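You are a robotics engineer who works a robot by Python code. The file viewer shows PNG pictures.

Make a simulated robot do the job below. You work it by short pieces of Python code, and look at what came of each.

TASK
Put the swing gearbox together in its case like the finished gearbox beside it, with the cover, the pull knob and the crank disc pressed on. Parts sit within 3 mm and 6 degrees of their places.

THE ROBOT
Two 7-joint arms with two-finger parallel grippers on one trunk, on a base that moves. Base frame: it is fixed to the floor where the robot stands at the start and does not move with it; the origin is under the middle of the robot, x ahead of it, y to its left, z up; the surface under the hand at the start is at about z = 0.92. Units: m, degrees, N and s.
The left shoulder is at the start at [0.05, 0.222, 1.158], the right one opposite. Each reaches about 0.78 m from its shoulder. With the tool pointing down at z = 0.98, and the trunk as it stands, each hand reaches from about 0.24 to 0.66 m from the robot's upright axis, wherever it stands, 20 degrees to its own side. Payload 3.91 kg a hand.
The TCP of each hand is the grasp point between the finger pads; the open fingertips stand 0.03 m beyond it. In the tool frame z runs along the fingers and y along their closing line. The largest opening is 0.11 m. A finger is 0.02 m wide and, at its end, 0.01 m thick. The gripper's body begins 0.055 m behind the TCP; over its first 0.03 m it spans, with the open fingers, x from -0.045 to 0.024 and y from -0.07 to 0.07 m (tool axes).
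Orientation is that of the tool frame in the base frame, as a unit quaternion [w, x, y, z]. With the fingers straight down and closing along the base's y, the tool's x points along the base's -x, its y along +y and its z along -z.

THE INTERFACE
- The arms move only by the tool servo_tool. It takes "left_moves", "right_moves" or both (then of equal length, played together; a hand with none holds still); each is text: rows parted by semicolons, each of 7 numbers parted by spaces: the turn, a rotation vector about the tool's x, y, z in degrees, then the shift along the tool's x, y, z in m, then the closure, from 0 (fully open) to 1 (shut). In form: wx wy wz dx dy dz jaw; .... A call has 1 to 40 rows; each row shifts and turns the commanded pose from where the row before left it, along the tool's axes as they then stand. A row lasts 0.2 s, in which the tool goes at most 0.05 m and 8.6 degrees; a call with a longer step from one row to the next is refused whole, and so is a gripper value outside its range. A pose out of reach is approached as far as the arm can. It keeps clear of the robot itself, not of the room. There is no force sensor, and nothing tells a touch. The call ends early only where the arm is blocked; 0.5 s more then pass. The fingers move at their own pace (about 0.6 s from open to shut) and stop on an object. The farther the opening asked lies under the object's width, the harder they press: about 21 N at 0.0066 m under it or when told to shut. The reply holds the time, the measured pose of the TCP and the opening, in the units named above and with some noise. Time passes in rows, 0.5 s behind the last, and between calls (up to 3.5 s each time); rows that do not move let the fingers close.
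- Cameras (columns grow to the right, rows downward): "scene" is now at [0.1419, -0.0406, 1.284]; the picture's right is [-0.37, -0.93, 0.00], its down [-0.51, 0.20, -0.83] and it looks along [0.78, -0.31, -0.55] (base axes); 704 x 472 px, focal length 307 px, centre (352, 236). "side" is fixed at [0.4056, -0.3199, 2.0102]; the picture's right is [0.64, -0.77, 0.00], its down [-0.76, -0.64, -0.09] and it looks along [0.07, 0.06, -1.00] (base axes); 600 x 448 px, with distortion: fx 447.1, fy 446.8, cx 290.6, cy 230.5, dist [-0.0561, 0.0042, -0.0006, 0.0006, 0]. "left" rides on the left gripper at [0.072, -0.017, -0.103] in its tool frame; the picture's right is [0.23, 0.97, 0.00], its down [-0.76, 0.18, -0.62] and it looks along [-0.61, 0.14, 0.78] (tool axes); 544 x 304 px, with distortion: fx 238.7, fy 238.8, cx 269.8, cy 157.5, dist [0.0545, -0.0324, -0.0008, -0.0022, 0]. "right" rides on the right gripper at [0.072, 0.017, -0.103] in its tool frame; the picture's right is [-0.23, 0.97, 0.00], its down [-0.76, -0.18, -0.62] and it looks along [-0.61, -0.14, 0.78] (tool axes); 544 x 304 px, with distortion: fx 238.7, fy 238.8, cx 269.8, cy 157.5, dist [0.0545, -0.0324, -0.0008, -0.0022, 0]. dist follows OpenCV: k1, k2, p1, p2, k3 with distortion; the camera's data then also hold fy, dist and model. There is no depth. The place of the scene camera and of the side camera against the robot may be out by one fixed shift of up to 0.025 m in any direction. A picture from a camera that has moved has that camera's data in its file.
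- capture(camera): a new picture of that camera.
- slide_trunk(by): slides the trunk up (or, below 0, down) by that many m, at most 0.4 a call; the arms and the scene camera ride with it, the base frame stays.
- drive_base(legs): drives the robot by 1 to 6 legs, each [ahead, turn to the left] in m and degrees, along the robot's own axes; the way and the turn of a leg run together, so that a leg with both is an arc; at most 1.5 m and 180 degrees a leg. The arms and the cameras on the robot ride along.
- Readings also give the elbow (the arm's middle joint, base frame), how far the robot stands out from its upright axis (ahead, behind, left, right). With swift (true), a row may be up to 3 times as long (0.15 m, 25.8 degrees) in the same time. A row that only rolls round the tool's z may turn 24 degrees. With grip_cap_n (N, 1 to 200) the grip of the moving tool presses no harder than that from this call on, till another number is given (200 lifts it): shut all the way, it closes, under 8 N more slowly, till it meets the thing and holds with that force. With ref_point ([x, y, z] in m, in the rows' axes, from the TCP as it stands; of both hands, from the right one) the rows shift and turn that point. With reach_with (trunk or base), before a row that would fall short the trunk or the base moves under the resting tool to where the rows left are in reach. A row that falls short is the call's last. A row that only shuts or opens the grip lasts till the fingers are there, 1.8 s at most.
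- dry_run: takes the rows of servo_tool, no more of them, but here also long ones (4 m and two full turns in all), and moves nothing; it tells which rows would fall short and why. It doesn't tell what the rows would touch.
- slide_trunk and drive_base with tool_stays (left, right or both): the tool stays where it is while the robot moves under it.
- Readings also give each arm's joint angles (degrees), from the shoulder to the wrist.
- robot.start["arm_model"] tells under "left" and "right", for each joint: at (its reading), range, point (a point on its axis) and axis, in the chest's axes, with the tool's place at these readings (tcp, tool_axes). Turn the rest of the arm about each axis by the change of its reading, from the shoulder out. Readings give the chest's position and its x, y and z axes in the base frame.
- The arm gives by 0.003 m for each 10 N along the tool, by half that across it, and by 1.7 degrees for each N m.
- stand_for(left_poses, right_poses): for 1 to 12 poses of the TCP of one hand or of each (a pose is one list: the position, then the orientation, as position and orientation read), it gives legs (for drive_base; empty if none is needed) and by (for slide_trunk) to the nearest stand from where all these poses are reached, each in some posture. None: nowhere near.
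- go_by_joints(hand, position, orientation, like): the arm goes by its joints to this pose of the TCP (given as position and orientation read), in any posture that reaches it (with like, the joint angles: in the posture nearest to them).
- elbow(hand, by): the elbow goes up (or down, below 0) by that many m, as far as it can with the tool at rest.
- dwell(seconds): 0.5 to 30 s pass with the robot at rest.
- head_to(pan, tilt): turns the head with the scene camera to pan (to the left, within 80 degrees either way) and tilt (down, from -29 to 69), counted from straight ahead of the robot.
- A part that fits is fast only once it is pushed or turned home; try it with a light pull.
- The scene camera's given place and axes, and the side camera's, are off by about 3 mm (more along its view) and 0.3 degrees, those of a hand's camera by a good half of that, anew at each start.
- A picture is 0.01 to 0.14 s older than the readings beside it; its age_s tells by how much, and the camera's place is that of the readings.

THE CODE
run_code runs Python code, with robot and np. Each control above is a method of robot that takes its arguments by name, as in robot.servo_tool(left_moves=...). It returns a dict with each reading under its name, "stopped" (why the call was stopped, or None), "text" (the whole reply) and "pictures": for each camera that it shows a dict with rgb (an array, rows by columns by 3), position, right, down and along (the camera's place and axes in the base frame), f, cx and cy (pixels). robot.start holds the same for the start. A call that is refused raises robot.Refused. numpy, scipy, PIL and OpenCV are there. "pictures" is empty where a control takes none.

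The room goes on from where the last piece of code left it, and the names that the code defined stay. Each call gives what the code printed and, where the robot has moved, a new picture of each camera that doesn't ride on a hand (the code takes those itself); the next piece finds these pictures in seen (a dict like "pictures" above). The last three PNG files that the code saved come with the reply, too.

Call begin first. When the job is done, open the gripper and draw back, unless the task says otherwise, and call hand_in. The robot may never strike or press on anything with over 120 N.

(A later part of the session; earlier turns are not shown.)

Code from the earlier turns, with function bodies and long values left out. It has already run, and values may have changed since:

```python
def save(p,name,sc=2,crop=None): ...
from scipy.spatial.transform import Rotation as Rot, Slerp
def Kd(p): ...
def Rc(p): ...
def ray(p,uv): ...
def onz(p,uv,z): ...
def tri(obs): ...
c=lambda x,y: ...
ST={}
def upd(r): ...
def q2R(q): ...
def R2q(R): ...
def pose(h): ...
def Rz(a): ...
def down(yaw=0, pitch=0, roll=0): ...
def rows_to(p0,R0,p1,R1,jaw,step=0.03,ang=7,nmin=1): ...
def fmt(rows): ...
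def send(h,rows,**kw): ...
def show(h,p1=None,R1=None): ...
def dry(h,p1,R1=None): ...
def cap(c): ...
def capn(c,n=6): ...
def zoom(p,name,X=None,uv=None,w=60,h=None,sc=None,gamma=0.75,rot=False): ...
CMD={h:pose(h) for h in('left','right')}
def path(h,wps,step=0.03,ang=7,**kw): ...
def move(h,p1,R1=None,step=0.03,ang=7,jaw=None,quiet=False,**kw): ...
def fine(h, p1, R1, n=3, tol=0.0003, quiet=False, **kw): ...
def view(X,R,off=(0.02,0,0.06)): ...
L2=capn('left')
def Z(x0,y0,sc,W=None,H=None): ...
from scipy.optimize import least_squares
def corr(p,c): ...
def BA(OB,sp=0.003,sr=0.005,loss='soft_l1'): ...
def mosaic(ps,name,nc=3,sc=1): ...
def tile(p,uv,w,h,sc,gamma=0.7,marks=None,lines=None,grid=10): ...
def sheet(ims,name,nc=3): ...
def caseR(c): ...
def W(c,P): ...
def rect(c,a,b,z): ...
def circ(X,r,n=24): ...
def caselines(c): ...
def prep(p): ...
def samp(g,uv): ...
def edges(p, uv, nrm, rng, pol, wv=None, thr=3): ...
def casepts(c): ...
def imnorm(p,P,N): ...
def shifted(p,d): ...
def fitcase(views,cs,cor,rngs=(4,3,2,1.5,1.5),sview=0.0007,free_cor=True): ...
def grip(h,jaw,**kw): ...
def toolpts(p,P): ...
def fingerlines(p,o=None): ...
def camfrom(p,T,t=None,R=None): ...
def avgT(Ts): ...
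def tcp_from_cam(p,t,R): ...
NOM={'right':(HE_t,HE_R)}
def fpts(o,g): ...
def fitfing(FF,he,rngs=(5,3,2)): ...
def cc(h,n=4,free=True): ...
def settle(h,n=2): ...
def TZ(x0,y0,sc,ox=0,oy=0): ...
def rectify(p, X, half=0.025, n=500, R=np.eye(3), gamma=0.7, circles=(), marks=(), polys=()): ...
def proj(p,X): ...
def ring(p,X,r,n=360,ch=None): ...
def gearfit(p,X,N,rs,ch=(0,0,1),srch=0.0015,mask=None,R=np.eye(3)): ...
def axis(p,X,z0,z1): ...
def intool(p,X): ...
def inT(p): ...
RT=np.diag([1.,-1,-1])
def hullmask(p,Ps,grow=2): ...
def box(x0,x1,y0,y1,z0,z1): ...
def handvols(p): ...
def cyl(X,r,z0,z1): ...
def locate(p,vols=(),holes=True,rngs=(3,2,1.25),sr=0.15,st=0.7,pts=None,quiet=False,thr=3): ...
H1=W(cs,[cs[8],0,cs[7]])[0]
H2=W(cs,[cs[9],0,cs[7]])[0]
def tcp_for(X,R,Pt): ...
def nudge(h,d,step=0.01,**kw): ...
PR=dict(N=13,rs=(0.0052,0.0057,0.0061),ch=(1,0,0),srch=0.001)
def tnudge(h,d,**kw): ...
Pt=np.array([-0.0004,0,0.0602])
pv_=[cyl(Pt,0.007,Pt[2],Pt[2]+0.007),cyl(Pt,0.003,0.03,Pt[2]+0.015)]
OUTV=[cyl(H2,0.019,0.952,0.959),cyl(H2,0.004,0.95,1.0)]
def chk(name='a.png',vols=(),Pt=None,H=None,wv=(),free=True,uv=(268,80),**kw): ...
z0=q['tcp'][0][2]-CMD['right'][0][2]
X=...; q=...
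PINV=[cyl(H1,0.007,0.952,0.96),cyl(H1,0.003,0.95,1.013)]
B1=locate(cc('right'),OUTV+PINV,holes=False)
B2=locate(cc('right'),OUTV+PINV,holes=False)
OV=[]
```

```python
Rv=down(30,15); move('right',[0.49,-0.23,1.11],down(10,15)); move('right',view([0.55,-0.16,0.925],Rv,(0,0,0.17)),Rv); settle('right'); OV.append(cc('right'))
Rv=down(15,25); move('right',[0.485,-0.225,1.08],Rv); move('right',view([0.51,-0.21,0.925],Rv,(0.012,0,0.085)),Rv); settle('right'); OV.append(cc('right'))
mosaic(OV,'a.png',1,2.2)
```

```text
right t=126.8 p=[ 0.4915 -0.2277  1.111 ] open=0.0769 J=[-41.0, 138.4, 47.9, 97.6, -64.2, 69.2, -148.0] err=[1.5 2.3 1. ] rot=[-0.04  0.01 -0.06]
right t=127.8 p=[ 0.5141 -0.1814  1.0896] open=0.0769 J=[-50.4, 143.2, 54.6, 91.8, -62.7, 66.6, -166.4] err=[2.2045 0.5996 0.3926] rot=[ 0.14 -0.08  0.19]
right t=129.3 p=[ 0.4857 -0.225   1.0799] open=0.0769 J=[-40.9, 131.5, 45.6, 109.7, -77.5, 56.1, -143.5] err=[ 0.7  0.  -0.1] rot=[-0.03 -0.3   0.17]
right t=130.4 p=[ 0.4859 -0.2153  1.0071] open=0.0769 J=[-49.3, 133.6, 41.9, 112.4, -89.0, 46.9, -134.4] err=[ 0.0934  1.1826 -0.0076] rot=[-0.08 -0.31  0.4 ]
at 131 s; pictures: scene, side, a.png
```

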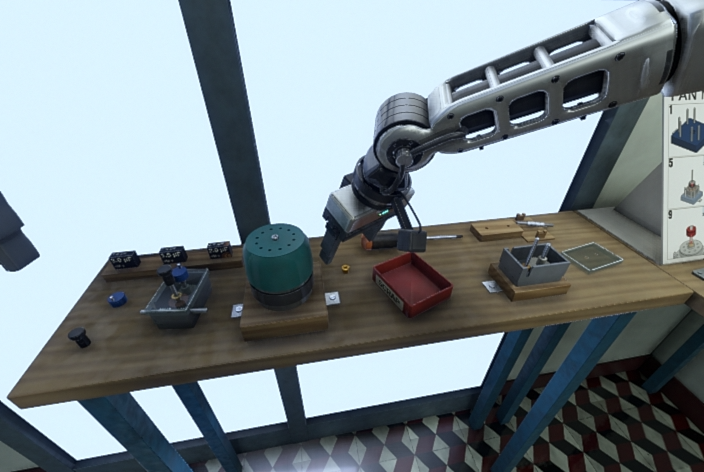

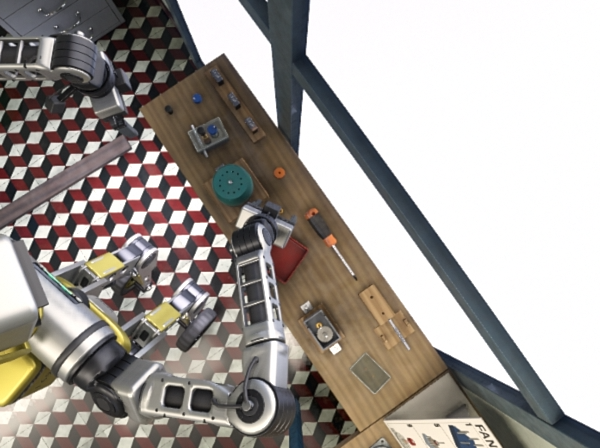

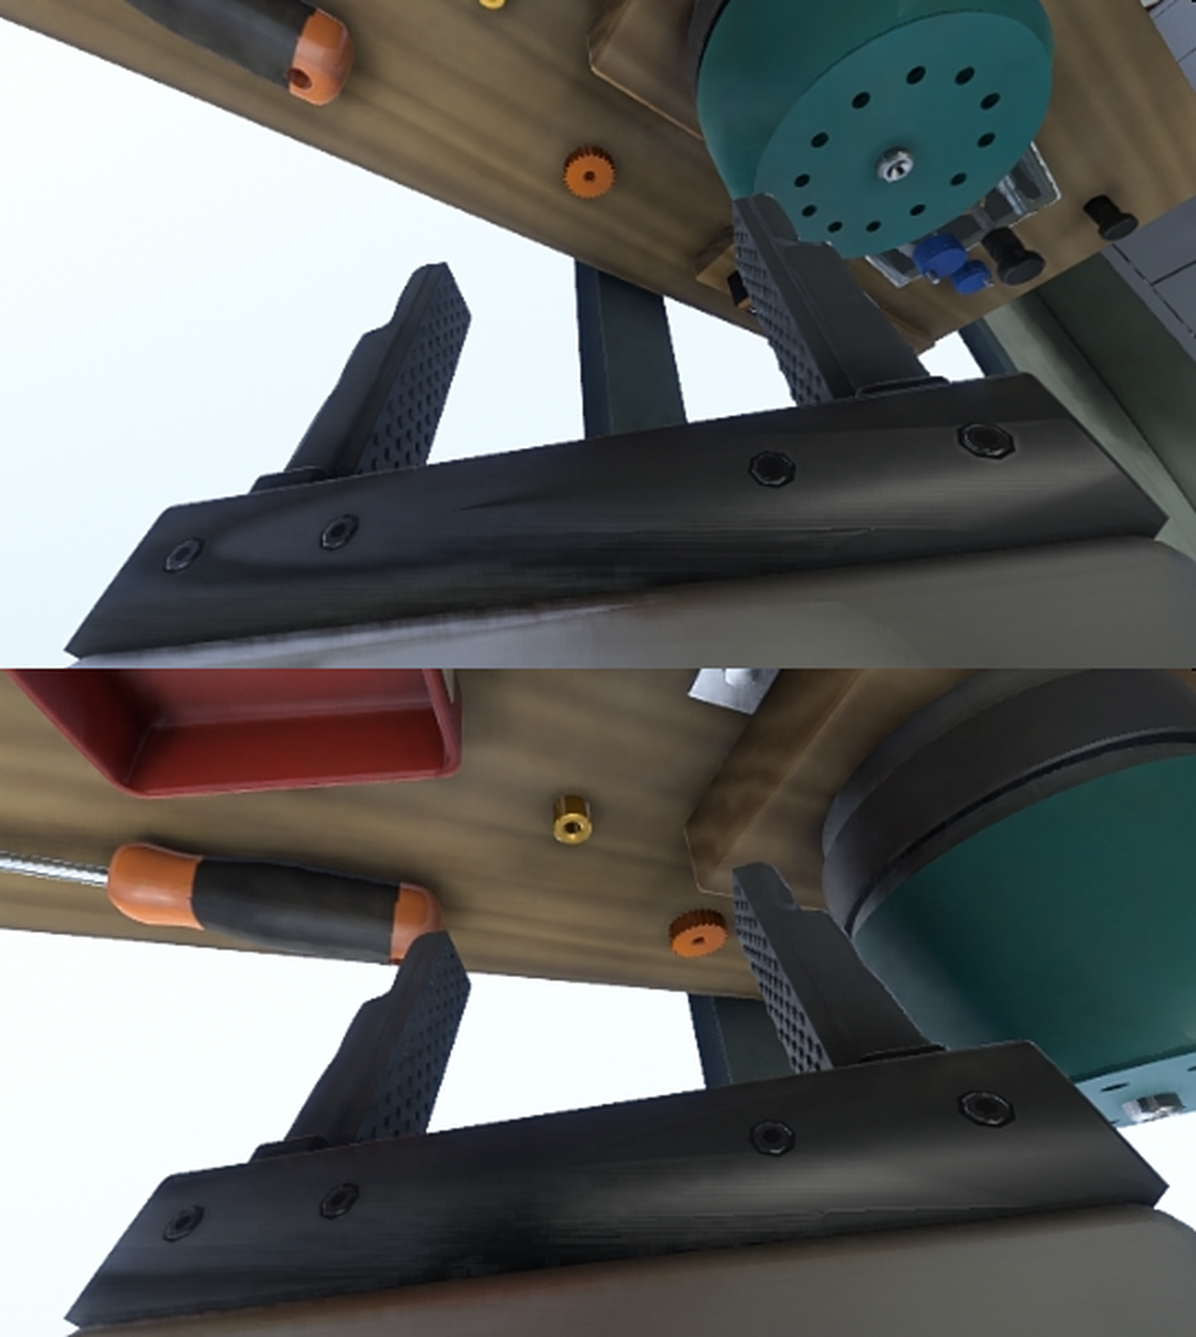

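```python
Rv=down(15,0); move('right',[0.505,-0.215,1.02],Rv); settle('right'); OV.append(cc('right'))
m0=lambda x,y:np.array([x/2.2-.27,y/2.2-.27]); m1=lambda x,y:m0(x,y-669)
print('wheel',tri([(OV[0],m0(589.5,176)),(OV[1],m1(698,940))]))
print('nut',tri([(OV[0],m0(897,165)),(OV[1],m1(1153,1108))]))
print('blockcorner',tri([(OV[0],m0(594,68)),(OV[1],m1(700,887))]))
ims=[]
for p,uv in((OV[0],m0(589,172)),(OV[1],m1(698,935)),(OV[1],m1(572,820)),(OV[2],proj(OV[2],[0.508,-0.207,0.927])[0]),(OV[2],proj(OV[2],[0.58,-0.145,0.927])[0])):
    im,o=tile(p,uv,20,20,12); ims.append(im); print(o)
sheet(ims,'a.png')
```

```text
right t=132.2 p=[ 0.505  -0.2144  1.0206] open=0.0769 J=[-58.0, 146.8, 49.9, 85.3, -60.8, 73.4, -156.7] err=[0.  0.6 0.6] rot=[-0.13  0.1  -0.05]
wheel (array([ 0.5805, -0.1521,  0.9283]), [array([-0.1,  0. ]), array([ 0.1, -0. ])])
nut (array([ 0.4779, -0.102 ,  1.046 ]), [array([-0.1,  0. ]), array([ 0.2, -0. ])])
blockcorner (array([ 0.5181, -0.1703,  0.949 ]), [array([-0.2,  0. ]), array([ 0.3, -0.1])])
(247, 58, 12)
(297, 101, 12)
(240, 48, 12)
(258, 64, 12)
(315, 134, 12)
at 133 s; pictures: scene, side, a.png
```

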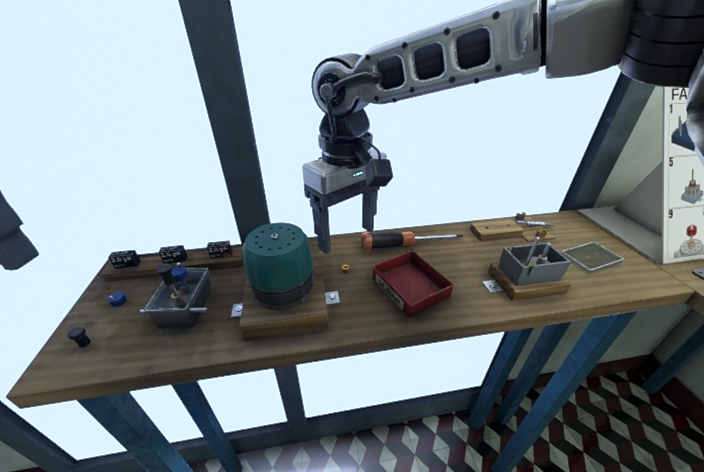

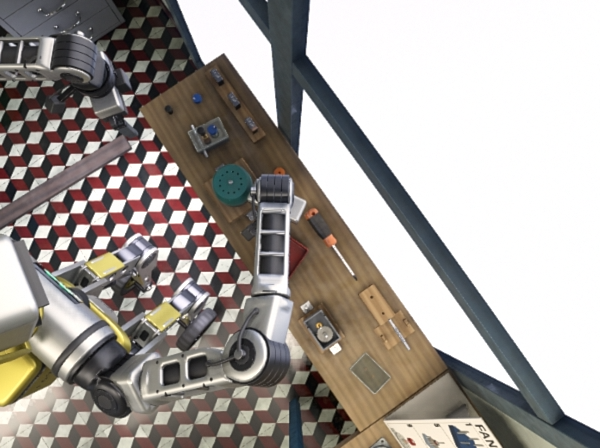

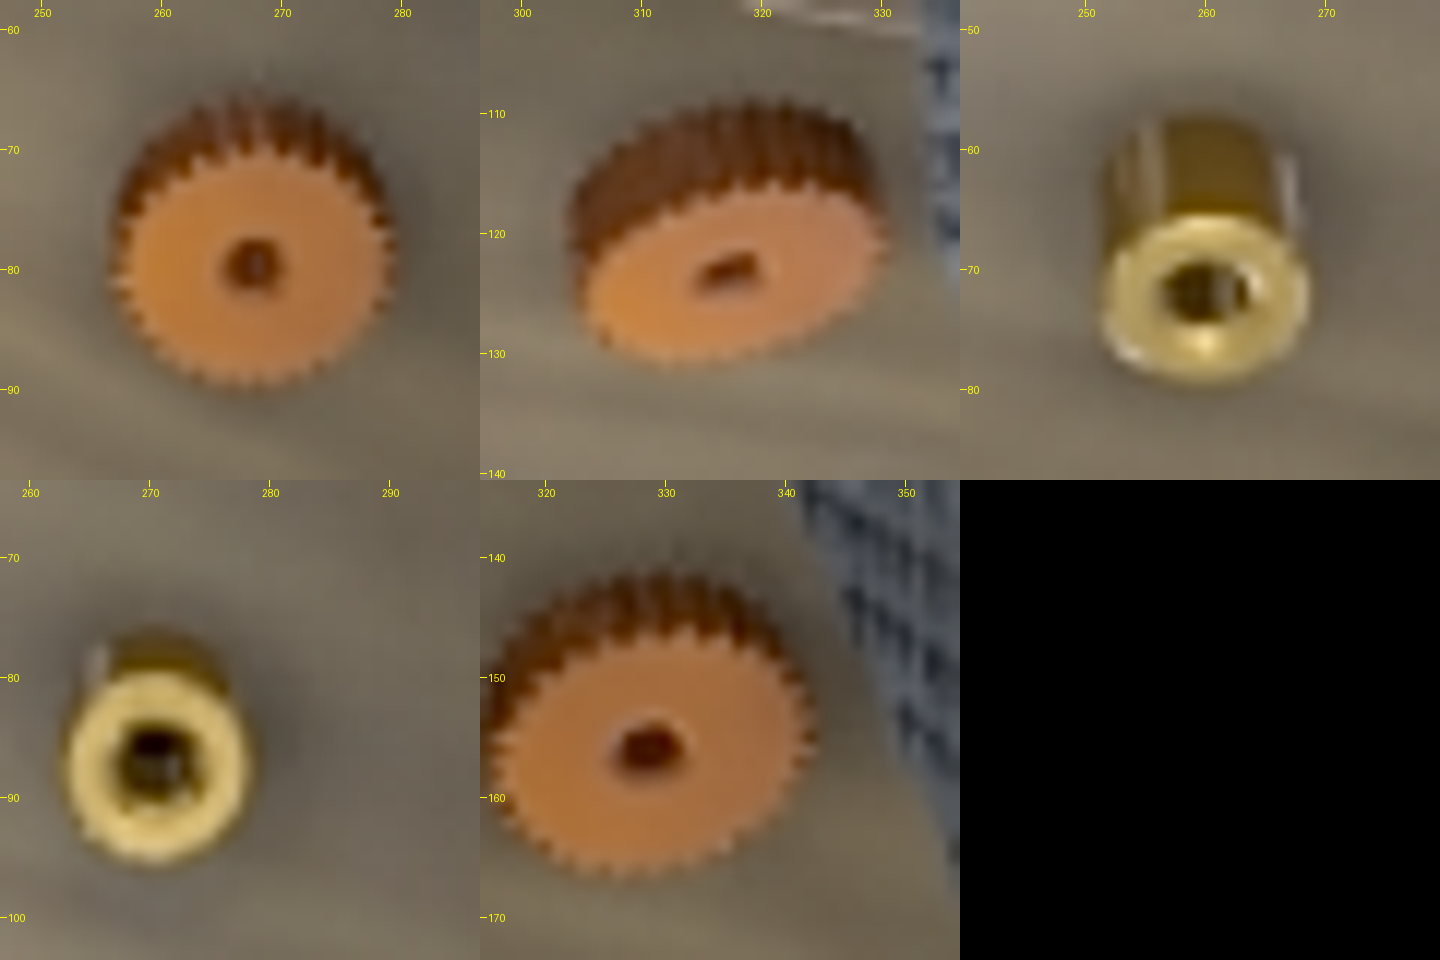

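```python
s0=TZ(247,58,12);s1=TZ(297,101,12,480);s2=TZ(240,48,12,960);s3=TZ(258,64,12,0,480);s4=TZ(315,134,12,480,480)
Xo,e=tri([(OV[0],s0(254,267)),(OV[1],s1(732,274)),(OV[2],s4(650,753))]); print('wheel',Xo,e)
Xb,e=tri([(OV[1],s2(1206,298)),(OV[2],s3(158,768))]); print('collar',Xb,e)
print('wheel r',np.linalg.norm(onz(OV[0],s0(396,262),Xo[2])-onz(OV[0],s0(112,275),Xo[2]))/2,'collar r',np.linalg.norm(onz(OV[2],s3(251,765),Xb[2])-onz(OV[2],s3(66,770),Xb[2]))/2)
MC=np.array([0.4779,-0.102])
ml=lambda p:[proj(p,circ([*MC,z],r,48)) for z,r in((1.04,0.04),(1.02,0.049),(1.0,0.052))]
tile(OV[0],(400,70),110,70,4,lines=ml(OV[0]),grid=20)[0].save('a.png')
move('right',[0.45,-0.28,1.13],down(15),jaw=0.62); settle('right'); robot.head_to(pan=-35,tilt=15)
sA=capn('scene'); TA=CMD['right']
move('right',[0.45,-0.28,1.13],down(-115)); settle('right'); sB=capn('scene'); TB=CMD['right']
def boxlines(p,T,b):
    P=box(*b)@T[1].T+T[0]; uv=proj(p,P); return [uv[[i,j]] for i in range(8) for j in range(i) if bin(i^j).count('1')==1]
BX=[(-.045,.024,-.07,.07,-.085,-.055),(-.01,.01,-.033,.033,0,.03),(0.062,0.10,-0.005,0.04,-0.135,-0.095)]
sheet([tile(s,proj(s,T[0]+[0,0,0.06])[0],100,100,4,lines=sum([boxlines(s,T,b) for b in BX],[]),grid=20)[0] for s,T in((sA,TA),(sB,TB))],'b.png')
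```

```text
wheel [ 0.5805 -0.1517  0.9291] [array([0.1, 0.4]), array([0. , 0.1]), array([-0.3, -0.6])]
collar [ 0.511  -0.2132  0.9276] [array([ 0.2, -0. ]), array([-0.2,  0. ])]
wheel r 0.013771009145277789 collar r 0.006444193109320944
right t=134.1 p=[ 0.45   -0.2796  1.1305] open=0.0421 J=[-39.9, 134.3, 48.9, 92.3, -57.9, 88.2, -161.3] err=[0.  0.4 0.5] rot=[-0.08 -0.24  0.06]
right t=140.0 p=[ 0.4501 -0.2791  1.131 ] open=0.0421 J=[-34.9, 138.3, 40.4, 91.8, -52.4, 84.3, -34.4] err=[0.1 0.9 1. ] rot=[-0.25 -0.03 -0.07]
at 141 s; pictures: scene, side, a.png, b.png
```

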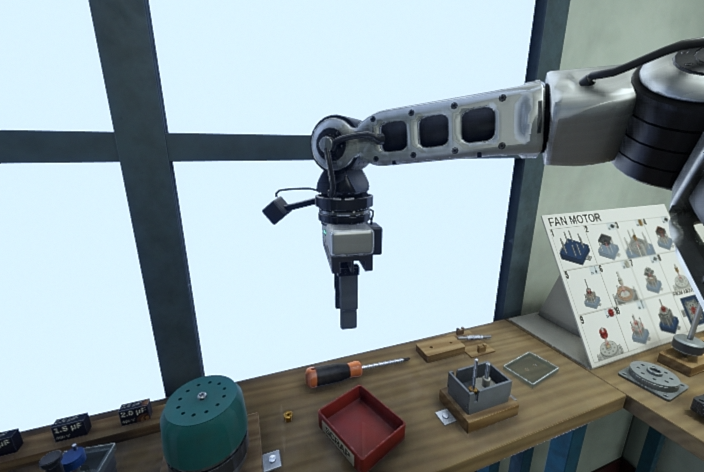

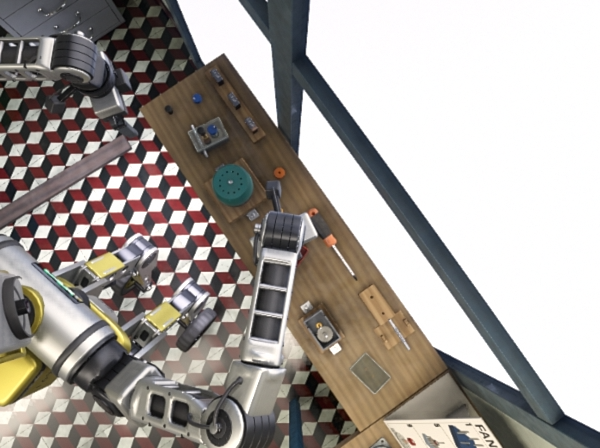

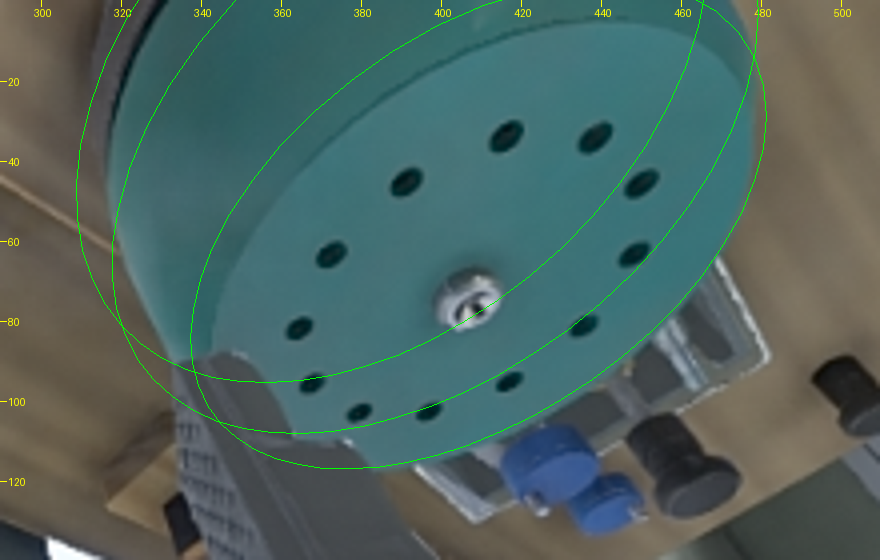

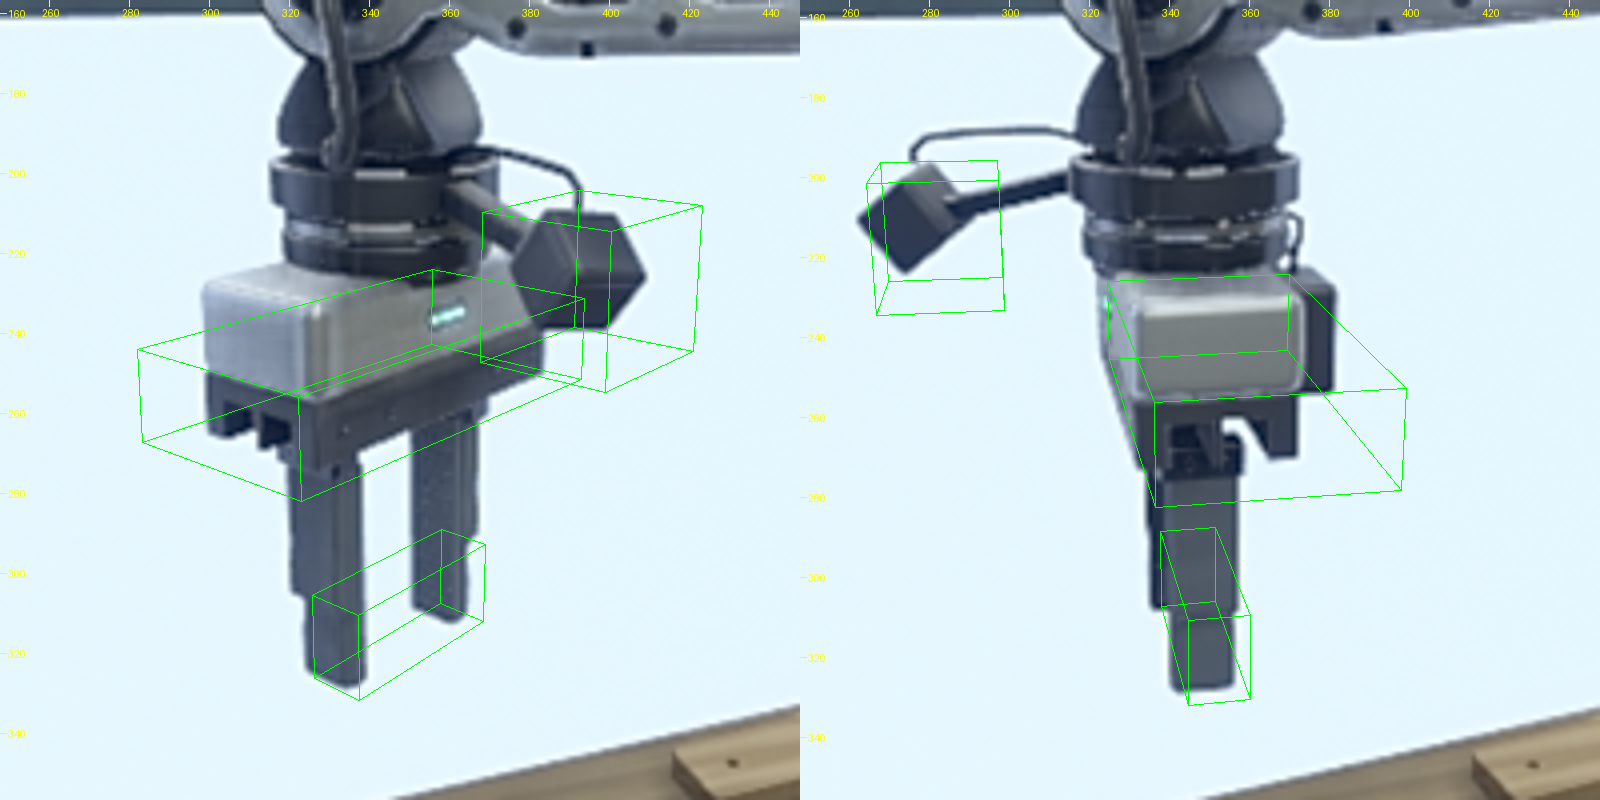

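```python
AM=robot.start['arm_model']
def fk(h,qd):
    m=AM[h]; R=np.eye(3); t=np.zeros(3); pts=[]
    for i in range(7):
        a=np.array(m['axis'][i]); P=np.array(m['point'][i]); pts.append(R@P+t)
        Ri=Rot.from_rotvec(a/np.linalg.norm(a)*np.radians(qd[i]-m['at'][i])).as_matrix()
        t=R@(P-Ri@P)+t; R=R@Ri
    return R@m['tcp']+t,R@np.array(m['tool_axes']).T,pts
def chest(): return np.array(ST['chest position']),np.array(ST['chest axes']).T
def ik(h,p,R,n=60,ch=None,seed=0):
    c,Rch=ch or chest(); pl=Rch.T@(np.array(p)-c); Rl=Rch.T@R; rg=np.array(AM[h]['range']); rs=np.random.RandomState(seed); out=[]
    def res(q):
        a,b,_=fk(h,q); return np.r_[(a-pl)*1000,Rot.from_matrix(b@Rl.T).as_rotvec(degrees=True)*3]
    for i in range(n):
        s=least_squares(res,rs.uniform(rg[:,0],rg[:,1]),bounds=(rg[:,0],rg[:,1]),max_nfev=40)
        if s.cost<0.1: out.append((np.min(np.r_[s.x-rg[:,0],rg[:,1]-s.x]),s.x,Rch@fk(h,s.x)[2][3]+c))
    return sorted(out,key=lambda o:-o[0])
a,b,_=fk('right',ST['right_joint angles']); print(a+chest()[0],ST['right_position'],ST['chest position'])
for o in ik('right',[0.5805,-0.1517,0.9515],down(20),50): print(round(o[0]),o[1].round(0),o[2].round(2))
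```

```text
[ 0.4515 -0.2797  1.13  ] [0.45, -0.2793, 1.131] [0.001, -0.001, 1.1564]
34 [  99.   18. -113.   57.  108.  -78.   15.] [ 0.34 -0.3   1.19]
25 [ 103.   16. -122.   57.  117.  -74.   13.] [ 0.34 -0.29  1.21]
23 [ 85.  20. -83.  57.  83. -92.  16.] [ 0.34 -0.31  1.13]
21 [ 83.  20. -77.  57.  79. -94.  16.] [ 0.34 -0.3   1.12]
20 [ 82.  19. -75.  57.  77. -95.  16.] [ 0.34 -0.3   1.12]
18 [ 80.  19. -72.  57.  74. -97.  15.] [ 0.34 -0.3   1.11]
12 [  74.   16.  -58.   57.   61. -103.   13.] [ 0.33 -0.29  1.09]
8 [  90.   20.  -94.   57.  -88.   87. -164.] [ 0.34 -0.31  1.16]
7 [  99.   18. -113.   57.  -72.   78. -165.] [ 0.34 -0.3   1.19]
7 [  78.   18.  -67.   57. -110.   99. -165.] [ 0.33 -0.3   1.1 ]
3 [  66.    9.  -35.   57.   39. -112.    5.] [ 0.33 -0.26  1.05]
3 [  65.    8.  -34.   57.   37. -112.    5.] [ 0.33 -0.25  1.05]
2 [  64.    6.  -30.   57.   32. -113.    3.] [ 0.33 -0.25  1.04]
0 [  63.    3.  -24.   57.   25. -115.   -1.] [ 0.32 -0.23  1.04]
at 141 s; pictures: none, as the robot has not moved
```

```python
for o in ik('right',[0.36,-0.456,1.04],down(-15),50): print(round(o[0]),o[1].round(0),o[2].round(2))
print()
for o in ik('right',[0.46,-0.28,1.13],down(0),40): print(round(o[0]),o[1].round(0),o[2].round(2))
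print(ST['right_elbow'])
```

```text
21 [  -4.  106.    5.  104.  -74.   87. -151.] [ 0.08 -0.51  1.24]
21 [  -9.  100.   15.  104.  -79.   94. -149.] [ 0.08 -0.52  1.21]
21 [ -9. 100.  15. 104. 101. -94.  31.] [ 0.08 -0.52  1.21]
17 [133.  -6. 120. 104.  49.  63. 120.] [ 0.28 -0.21  1.35]
15 [ 143.    2.  132.  104. -148.  -54.  -47.] [ 0.24 -0.25  1.39]
13 [145.   3. 134. 104.  28.  52. 135.] [ 0.23 -0.25  1.39]
10 [  91.  -13.   77.  104.  -94. -103.  -76.] [ 0.35 -0.18  1.16]
9 [  93.  -14.   80.  104.  -96. -100.  -76.] [ 0.34 -0.17  1.18]
7 [  86.  -12.   72.  104.  -90. -108.  -76.] [ 0.35 -0.18  1.14]
6 [ 85. -11.  70. 104.  91. 109. 104.] [ 0.35 -0.18  1.14]
3 [-13. 144. -21. 104. 146. -55.   5.] [ 0.12 -0.4   1.38]
3 [  35.   80.  -14.  104.   87. -112.   32.] [ 0.1  -0.52  1.12]
2 [ 81. -10.  67. 104.  94. 113. 104.] [ 0.35 -0.19  1.12]
2 [ -64.   93.   77.  104.   94. -102.   32.] [ 0.09 -0.52  1.17]
0 [  33.   78.  -10.  104.   85. -115.   32.] [ 0.1  -0.51  1.11]
0 [ 80.  -9.  65. 104.  95. 115. 104.] [ 0.34 -0.19  1.11]
0 [  32.   78.  -10.  104.   85. -115.   32.] [ 0.1  -0.51  1.11]
0 [  79.   -9.   65.  104.  -85. -115.  -76.] [ 0.34 -0.19  1.11]
0 [-14. 147. -22. 104. 150. -53.   2.] [ 0.13 -0.39  1.39]

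10 [-40. 137.  47.  89. 124. -87.  32.] [ 0.21 -0.42  1.32]
8 [ -36.  139.   41.   89.  -52.   84. -151.] [ 0.2  -0.41  1.34]
7 [ 110.   51.  -88.   89.  -77.  108. -139.] [ 0.24 -0.44  1.23]
6 [ 109.   51.  -86.   89.  -78.  109. -139.] [ 0.24 -0.44  1.22]
4 [ 105.   51.  -80.   89.  100. -111.   41.] [ 0.25 -0.44  1.21]
4 [ 105.   51.  -80.   89.  100. -111.   41.] [ 0.25 -0.44  1.21]
3 [ 104.   51.  -79.   89.  -81.  112. -139.] [ 0.25 -0.44  1.21]
3 [ 146.  -20.  144.   89. -145.  -74.  -34.] [ 0.22 -0.13  1.38]
2 [-31. 145.  31.  90. 135. -79.  25.] [ 0.19 -0.39  1.36]
2 [-31. 145.  30.  89. 136. -79.  24.] [ 0.19 -0.38  1.36]
0 [145. -23. 141.  89.  39.  76. 143.] [ 0.23 -0.12  1.38]
0 [144. -23. 140.  90.  39.  76. 143.] [ 0.23 -0.12  1.37]
0 [ 148.  -19.  147.   89. -147.  -73.  -33.] [ 0.22 -0.14  1.39]
0 [ 148.   37. -147.   89.  134.  -80.   26.] [ 0.2  -0.39  1.35]
[0.1953, -0.4123, 1.3338]
at 141 s; pictures: none, as the robot has not moved
```

```python
def ikloc(h,p,R,q0,ch=None):
    c,Rch=ch or chest(); pl=Rch.T@(np.array(p)-c); Rl=Rch.T@R; rg=np.array(AM[h]['range']); mid=rg.mean(1); half=(rg[:,1]-rg[:,0])/2
    def res(q,w):
        a,b,_=fk(h,q); return np.r_[(a-pl)*1000,Rot.from_matrix(b@Rl.T).as_rotvec(degrees=True)*3,w*np.maximum(0,abs(q-mid)-(half-30))]
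    s=least_squares(res,q0,args=(0.03,),bounds=(rg[:,0],rg[:,1]),max_nfev=100)
    return round(np.linalg.norm(s.fun[:6]),1),s.x.round(0)
targets=dict(wheel=([0.5805,-0.1517,0.9515],25),collar=([0.511,-0.213,0.9515],20),case=([0.36,-0.456,1.03],-15),worm=([0.464,-0.62,0.957],-105),cover=([0.347,-0.635,0.953],0),knob=([0.522,0.17,0.965],45),disc=([0.594,0.135,0.953],45))
for hd,bx,by in((25,0,0),(40,0,0),(60,0.04,0.05)):
    print('heading',hd)
    for k,(p,y) in targets.items():
        ch=(np.array([bx,by,1.158]),Rz(hd))
        print('  ',k,*ikloc('right',p,down(y),[-20,120,20,90,-70,85,-120],ch),'|',*ikloc('right',p,down(y),[100,25,-100,60,-80,85,-120],ch))
sd=cap('side'); print([onz(sd,uv,z).round(3) for uv,z in(((205,312),0.12),((190,345),0.12),((140,240),0.2),((128,140),0.02),((128,140),0.4))])
```

```text
heading 25
   wheel 0.0 [ -53.  126.   32.   90.  -67.   65. -160.] | 0.0 [  94.   65.  -98.   90.  -88.   85. -155.]
   collar 0.0 [ -37.  104.   26.  109.  -83.   76. -150.] | 0.0 [ 105.   83. -110.  109.  -90.   85. -149.]
   case 0.0 [  77.  133.  -74.  113.  -80.   92. -159.] | 0.0 [  77.  133.  -74.  113.  -80.   92. -159.]
   worm 0.0 [  30.  106.  -67.   50.  -55.   73. -108.] | 0.0 [  78.  103.  -87.   50.  -82.   85. -103.]
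   cover 73.5 [  57.  130.  -92.   95.  -90.   58. -172.] | 73.5 [  57.  130.  -92.   95.  -90.   58. -172.]
   knob 84.8 [ -66.  147.   58.   96.  -73.   52. -145.] | 0.0 [  94.   14.  -97.   64.  -84.   86. -150.]
   disc 82.5 [ -66.  147.   52.   86.  -69.   51. -157.] | 0.0 [  90.   13.  -95.   47.  -86.   87. -167.]
heading 40
   wheel 0.0 [  37.   93.  -42.  102.  -89.   85. -155.] | 0.0 [  44.   92.  -49.  102.  -89.   85. -155.]
   collar 0.0 [  80.  110.  -86.  117.  -90.   84. -153.] | 0.0 [  83.  110.  -88.  117.  -90.   84. -153.]
   case 15.2 [ 102.  147.  -76.  106.  -94.  115. -168.] | 15.2 [ 102.  147.  -76.  106.  -94.  115. -168.]
   worm 0.0 [  44.  116. -112.   43.  -26.   69. -125.] | 0.0 [  58.  118. -107.   43.  -44.   73. -119.]
   cover 89.4 [  54.  145. -111.   95.  -90.   42. -172.] | 89.4 [  54.  145. -111.   95.  -90.   42. -172.]
   knob 1.4 [ -66.  147.   52.   85.  -67.   69. -144.] | 0.0 [  96.   39. -100.   85.  -84.   84. -140.]
   disc 0.0 [ -66.  147.   42.   73.  -58.   66. -161.] | 0.0 [  92.   42.  -96.   73.  -87.   86. -155.]
heading 60
   wheel 0.0 [  84.  138.  -92.  115.  -88.   82. -169.] | 0.0 [  84.  138.  -92.  115.  -88.   82. -169.]
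   collar 24.0 [  46.  147.  -96.  121.  -73.   51. -172.] | 24.0 [  46.  147.  -96.  121.  -73.   51. -172.]
   case 103.9 [  17.  147. -137.  114.  -58.    7. -172.] | 103.9 [  17.  147. -137.  114.  -58.    7. -172.]
   worm 43.5 [ -66.   60. -147.   33.  128.   87. -159.] | 33.5 [  89.  134. -118.    8.  -62.   79. -143.]
   cover 40.6 [ -66.   51. -147.   39.  -49.  -90.  -96.] | 132.0 [  54.  147. -147.   79.  -86.   22. -172.]
   knob 0.0 [ -24.  110.   13.  121.  -80.   70. -129.] | 0.0 [ 115.   83. -117.  121.  -89.   86. -128.]
   disc 0.0 [ -21.   93.   16.  110.  -89.   85. -144.] | 0.0 [ 114.   89. -117.  110.  -91.   87. -144.]
[array([ 0.047, -0.153,  0.12 ]), array([-0.098, -0.194,  0.12 ]), array([0.109, 0.235, 0.2  ]), array([0.387, 0.642, 0.02 ]), array([0.39 , 0.458, 0.4  ])]
at 141 s; pictures: none, as the robot has not moved
```

```python
move('right',[0.45,-0.28,1.13],down(0))
def simj(h,q1):
    q0=np.array(ST[h+'_joint angles']); c,Rch=chest()
    for s in np.linspace(0,1,9):
        a,b,pts=fk(h,q0+s*(np.array(q1)-q0)); P=Rch@a+c; print(P.round(3),(Rch@b)[:,2].round(2),'u',round(P[0]*.9655-P[1]*.2606,3),'elbow',(Rch@pts[3]+c).round(2))
e,q1=ikloc('right',[0.48,-0.25,1.11],down(5),[110,45,-95,85,-80,100,-145]); print(e,q1); simj('right',q1)
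```

```text
right t=144.3 p=[ 0.4513 -0.2795  1.1299] open=0.0421 J=[-44.6, 131.9, 56.4, 92.0, -61.4, 91.9, -144.7] err=[ 1.3  0.5 -0.1] rot=[0.   0.   0.46]
0.0 [ 127.   42. -118.   86.  -64.   90. -148.]
[ 0.45  -0.279  1.13 ] [ 0.  0. -1.] u 0.507 elbow [ 0.21 -0.43  1.3 ]
[ 0.42  -0.396  1.153] [ 0.08  0.03 -1.  ] u 0.509 elbow [ 0.13 -0.47  1.3 ]
[ 0.381 -0.468  1.132] [ 0.14  0.15 -0.98] u 0.49 elbow [ 0.07 -0.5   1.26]
[ 0.368 -0.481  1.082] [ 0.17  0.33 -0.93] u 0.481 elbow [ 0.05 -0.52  1.2 ]
[ 0.389 -0.441  1.038] [ 0.14  0.5  -0.86] u 0.491 elbow [ 0.08 -0.52  1.15]
[ 0.425 -0.369  1.023] [ 0.04  0.57 -0.82] u 0.507 elbow [ 0.13 -0.51  1.13]
[ 0.454 -0.295  1.035] [-0.05  0.51 -0.86] u 0.516 elbow [ 0.19 -0.48  1.15]
[ 0.472 -0.249  1.065] [-0.07  0.31 -0.95] u 0.52 elbow [ 0.24 -0.45  1.21]
[ 0.484 -0.248  1.113] [ 0.02 -0.   -1.  ] u 0.531 elbow [ 0.24 -0.41  1.29]
at 144 s; pictures: scene, side
```

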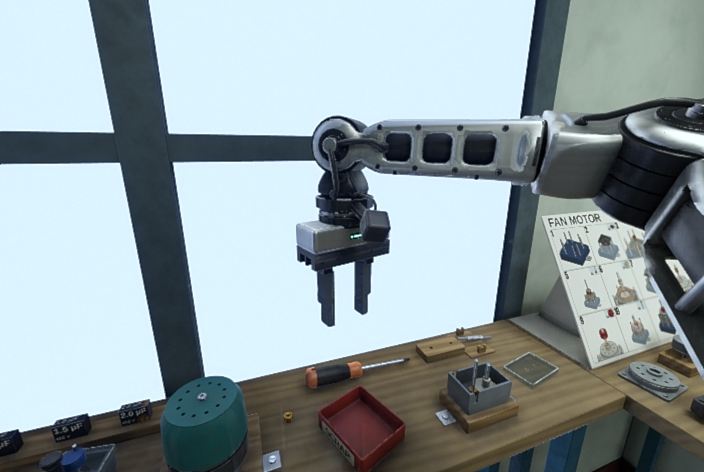

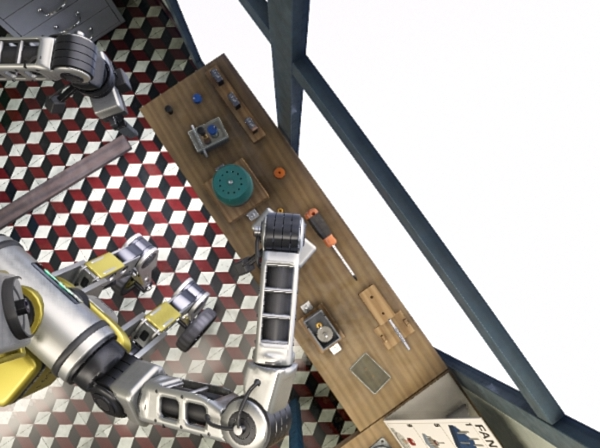

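```python
def resync(h):
    p=capn(h,1); L=[p['tcp']]+([tcp_from_cam(p,*NOM[h])] if h in NOM else []); CMD[h]=avgT(L)
upd(robot.slide_trunk(by=0.07)); resync('right'); resync('left'); show('right'); print(ST['chest position'])
move('right',[0.44,-0.28,1.22],down(0))
e,q1=ikloc('right',[0.46,-0.25,1.21],down(5),[110,45,-95,85,-80,100,-145]); print(e,q1); simj('right',q1)
try:
    r=upd(robot.go_by_joints(hand='right',position=[0.46,-0.25,1.21],orientation=R2q(down(5)),like=list(q1))); print(r['text'])
    settle('right'); resync('right'); show('right',np.array([0.46,-0.25,1.21]),down(5))
except robot.Refused as ex: print('refused',ex)
```

```text
right t=145.7 p=[ 0.4503 -0.2791  1.1989] open=0.0421 J=[-45.5, 131.5, 57.6, 92.0, -62.1, 92.4, -144.2]
[0.0005, -0.0007, 1.2279]
right t=146.3 p=[ 0.439  -0.2812  1.2207] open=0.0421 J=[-42.4, 130.9, 58.0, 92.7, -60.6, 95.2, -143.8] err=[-1.  -1.2  0.7] rot=[ 0.23 -0.23  0.  ]
0.0 [ 133.   43. -120.   89.  -60.   93. -147.]
[ 0.439 -0.281  1.221] [ 0.  0. -1.] u 0.497 elbow [ 0.2  -0.44  1.37]
[ 0.408 -0.391  1.241] [ 0.08  0.04 -1.  ] u 0.496 elbow [ 0.12 -0.48  1.37]
[ 0.371 -0.457  1.219] [ 0.13  0.18 -0.97] u 0.478 elbow [ 0.07 -0.5   1.33]
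[ 0.361 -0.467  1.172] [ 0.16  0.37 -0.92] u 0.471 elbow [ 0.05 -0.52  1.27]
[ 0.383 -0.427  1.133] [ 0.12  0.53 -0.84] u 0.481 elbow [ 0.08 -0.52  1.22]
[ 0.416 -0.357  1.123] [ 0.02  0.59 -0.81] u 0.495 elbow [ 0.14 -0.51  1.2 ]
[ 0.441 -0.287  1.137] [-0.08  0.52 -0.85] u 0.5 elbow [ 0.19 -0.48  1.23]
[ 0.453 -0.245  1.166] [-0.09  0.3  -0.95] u 0.501 elbow [ 0.23 -0.45  1.29]
[ 0.459 -0.249  1.21 ] [-0.01 -0.   -1.  ] u 0.508 elbow [ 0.22 -0.41  1.38]
t: 152.5
left_position: [0.4499, 0.1492, 1.2196]
left_orientation: [0.0, 0.26, 0.966, 0.003]
left_opening: 0.1102
left_joint angles: [121.2, 33.7, -99.7, 89.1, 115.4, -98.6, 24.9]
left_elbow: [0.2727, 0.37, 1.3576]
right_position: [0.4604, -0.25, 1.2108]
right_orientation: [-0.002, -0.043, 0.999, -0.001]
right_opening: 0.0421
right_joint angles: [129.5, 44.5, -114.5, 88.8, -63.1, 95.7, -145.4]
right_elbow: [0.2285, -0.4186, 1.3626]
trunk travel left (down, up): [-0.47, 0.012]
robot x, y, heading: [-0.0005, 0.0001, 0.0]
stands out: [0.509, 0.293, 0.438, 0.49]
chest position: [0.0002, -0.0006, 1.2274]
chest axes: [[1.0, 0.0, 0.0001], [0.0, 1.0, -0.0001], [-0.0001, 0.0001, 1.0]]
head pan, tilt: [-34.9, 15.1]
right t=153.0 p=[ 0.4597 -0.2486  1.2094] open=0.0421 J=[129.4, 44.5, -114.5, 88.8, -63.1, 95.6, -145.4] err=[-0.3  1.4 -0.6] rot=[-0.12  0.22  0.04]
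at 153 s; pictures: scene, side
```

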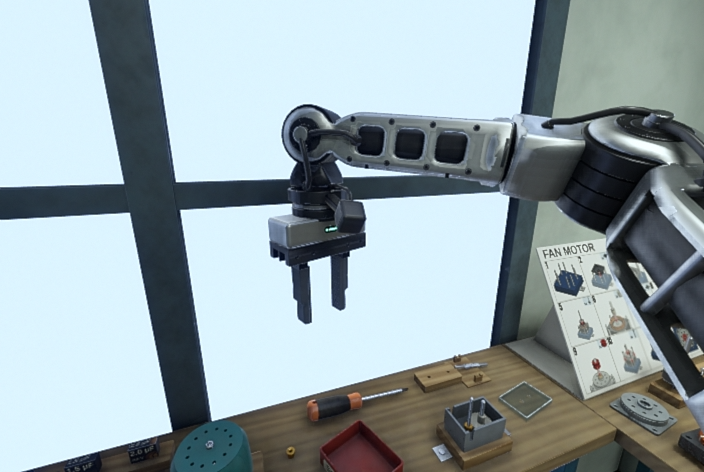

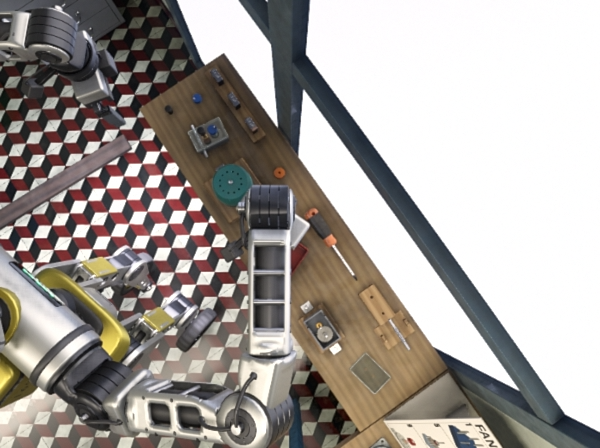

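```python
CMD['right']=(np.array([0.46,-0.25,1.21]),down(5))
S=seen['scene']
def vline(obs):
    A=[];b=[]
    for p,uv in obs:
        v=ray(p,uv)[:2]; n=np.array([-v[1],v[0]])/np.linalg.norm(v); A.append(n); b.append(n@p['position'][:2])
    return np.linalg.lstsq(np.array(A),np.array(b),rcond=None)[0]
U=np.array([.9655,-.2606]);V=np.array([.2606,.9655])
for o in([(S,(211,420)),(OV[0],m0(581,350)),(OV[1],m1(698,1040))],[(S,(175,430)),(OV[0],m0(675,360))],[(S,(211,420)),(sd,(298,150))],[(S,(211,420)),(OV[0],m0(581,350)),(L2,(220,185))]):
    x=vline(o); print(x,x@U,x@V)
print('wheel',Xo[:2]@U,Xo[:2]@V,'back edge',onz(OV[0],m0(400,185),0.92)[:2]@U)
print(tri([(S,(177,183)),(sA,(170,133))]))
```

```text
[ 0.7092 -0.1204] 0.7161282064290353 0.06862007588455539
[ 0.6875 -0.0587] 0.6791093728226049 0.12245681173454986
[ 0.6785 -0.1175] 0.6856973641671821 0.06335749394735561
[ 0.6722 -0.1257] 0.6817489167601202 0.05384450727962843
wheel 0.600030640090291 0.004772761826864841 back edge 0.6612709879359411
(array([ 0.6526, -0.1168,  1.3479]), [array([ 0.2, -0. ]), array([-0.2, -0. ])])
at 153 s; pictures: none, as the robot has not moved
```

```python
robot.head_to(pan=-22,tilt=35)
Ro=down(18)
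move('right',[0.54,-0.21,1.09],Ro,jaw=0.6)
print(dry('right',[Xo[0],Xo[1],0.952],Ro))
move('right',[Xo[0],Xo[1],1.03],Ro); settle('right')
A1=cc('right')
for N in range(24,36):
    g=gearfit(A1,Xo,N,(0.0128,0.0132),ch=(1,0,0),srch=0.001); print(N,(g[0]*1000).round(1),np.round(g[1:],2))
tile(A1,(268,90),70,70,5,lines=[proj(A1,circ(Xo,0.0138))]+fingerlines(A1))[0].save('a.png')
```

```text
right t=155.8 p=[ 0.5383 -0.2098  1.0906] open=0.0442 J=[111.9, 31.5, -117.1, 73.8, -67.8, 81.5, -161.9] err=[-1.7  0.2  0.6] rot=[-0.11 -0.02  0.06]
every row is in reach
right t=157.0 p=[ 0.58   -0.1514  1.0297] open=0.0442 J=[101.1, 17.5, -115.8, 56.4, -68.4, 78.0, -163.8] err=[-0.5138  0.3443 -0.3   ] rot=[-0.13  0.1   0.06]
24 [ 579.8 -150.7  929.1] [ 1.63 13.68]
25 [ 580.5 -150.7  929.1] [2.47 5.62]
26 [ 581.3 -150.6  929.1] [ 3.81 12.59]
27 [ 581.9 -150.2  929.1] [2.15 6.45]
28 [ 580.  -151.4  929.1] [1.31 1.41]
29 [ 579.3 -150.6  929.1] [ 0.87 11.47]
30 [ 579.9 -153.1  929.1] [0.5  6.89]
31 [ 580.5 -152.4  929.1] [0.29 3.47]
32 [ 580.1 -152.9  929.1] [0.26 4.98]
33 [ 581.7 -150.9  929.1] [0.16 8.43]
34 [ 580.1 -152.8  929.1] [0.13 2.6 ]
35 [ 579.7 -150.9  929.1] [0.16 2.55]
at 158 s; pictures: scene, side, a.png
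```

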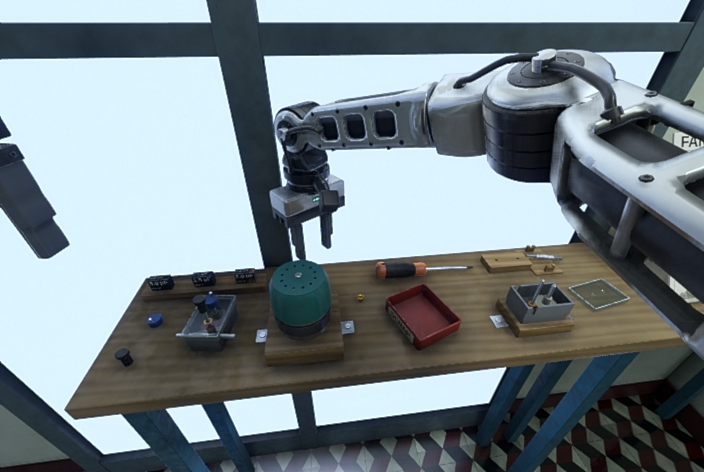

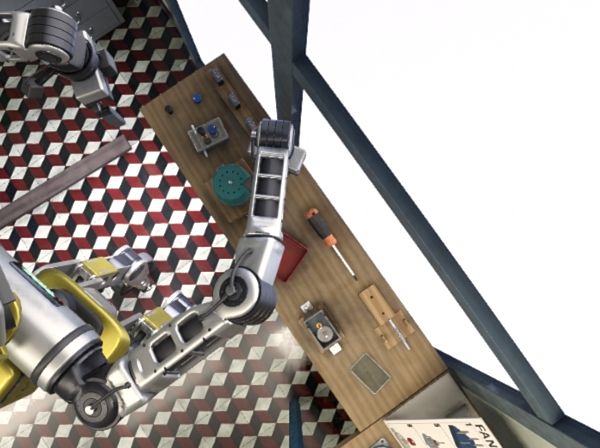

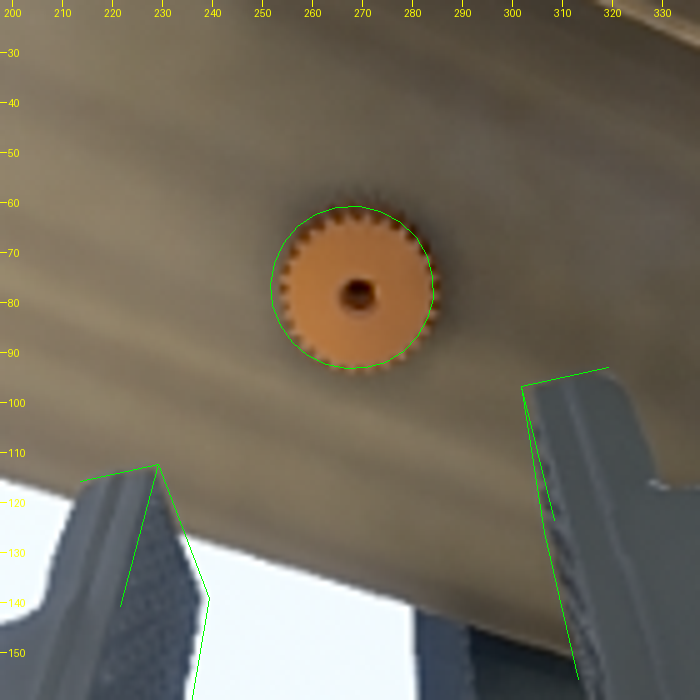

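```python
WR=dict(N=26,rs=(0.0122,0.0126,0.013),ch=(1,0,0),srch=0.0012)
Xo2=gearfit(A1,Xo,**WR)[0]; e=intool(A1,Xo2)
for zt in(0.99,0.97,0.957):
    tnudge('right',[e[0],e[1],CMD['right'][0][2]-zt]); show('right',*CMD['right'])
    A2=cc('right'); g=gearfit(A2,Xo2,**WR); e=intool(A2,g[0]); print(g,e*1000)
    assert np.linalg.norm(pose('right')[0]-CMD['right'][0])<0.0035
tile(A2,(268,105),60,60,7,lines=[proj(A2,circ(g[0],0.0135))]+fingerlines(A2))[0].save('a.png')
save(A2,'b.png',2)
```

```text
right t=159.4 p=[ 0.5823 -0.1513  0.9903] open=0.0442 J=[96.7, 16.6, -116.3, 54.6, -70.1, 74.4, -164.3] err=[ 0.5114 -0.1007  0.3   ] rot=[-0.11 -0.02  0.06]
(array([ 0.5807, -0.1507,  0.9291]), np.float64(4.064639474456261), np.float64(12.601939686156372)) [ 1.0937  0.8775 61.0083]
right t=160.8 p=[ 0.5796 -0.1506  0.9698] open=0.0442 J=[94.6, 16.4, -116.7, 54.4, -71.0, 72.5, -164.0] err=[-0.8773  0.1026 -0.2   ] rot=[-0.11 -0.02 -0.05]
(array([ 0.5808, -0.151 ,  0.9291]), np.float64(4.007185553172347), np.float64(12.456253677374754)) [-0.1212 -0.2866 40.6301]
right t=162.0 p=[ 0.5799 -0.1507  0.9575] open=0.0442 J=[93.1, 16.0, -116.8, 53.4, -71.5, 71.4, -164.3] err=[-0.7811  0.2378  0.5   ] rot=[-0.11 -0.02 -0.05]
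(array([ 0.5805, -0.1512,  0.9291]), np.float64(3.8254145453202404), np.float64(12.377251970627263)) [-0.1893 -0.5228 28.3145]
at 162 s; pictures: scene, side, a.png, b.png
```

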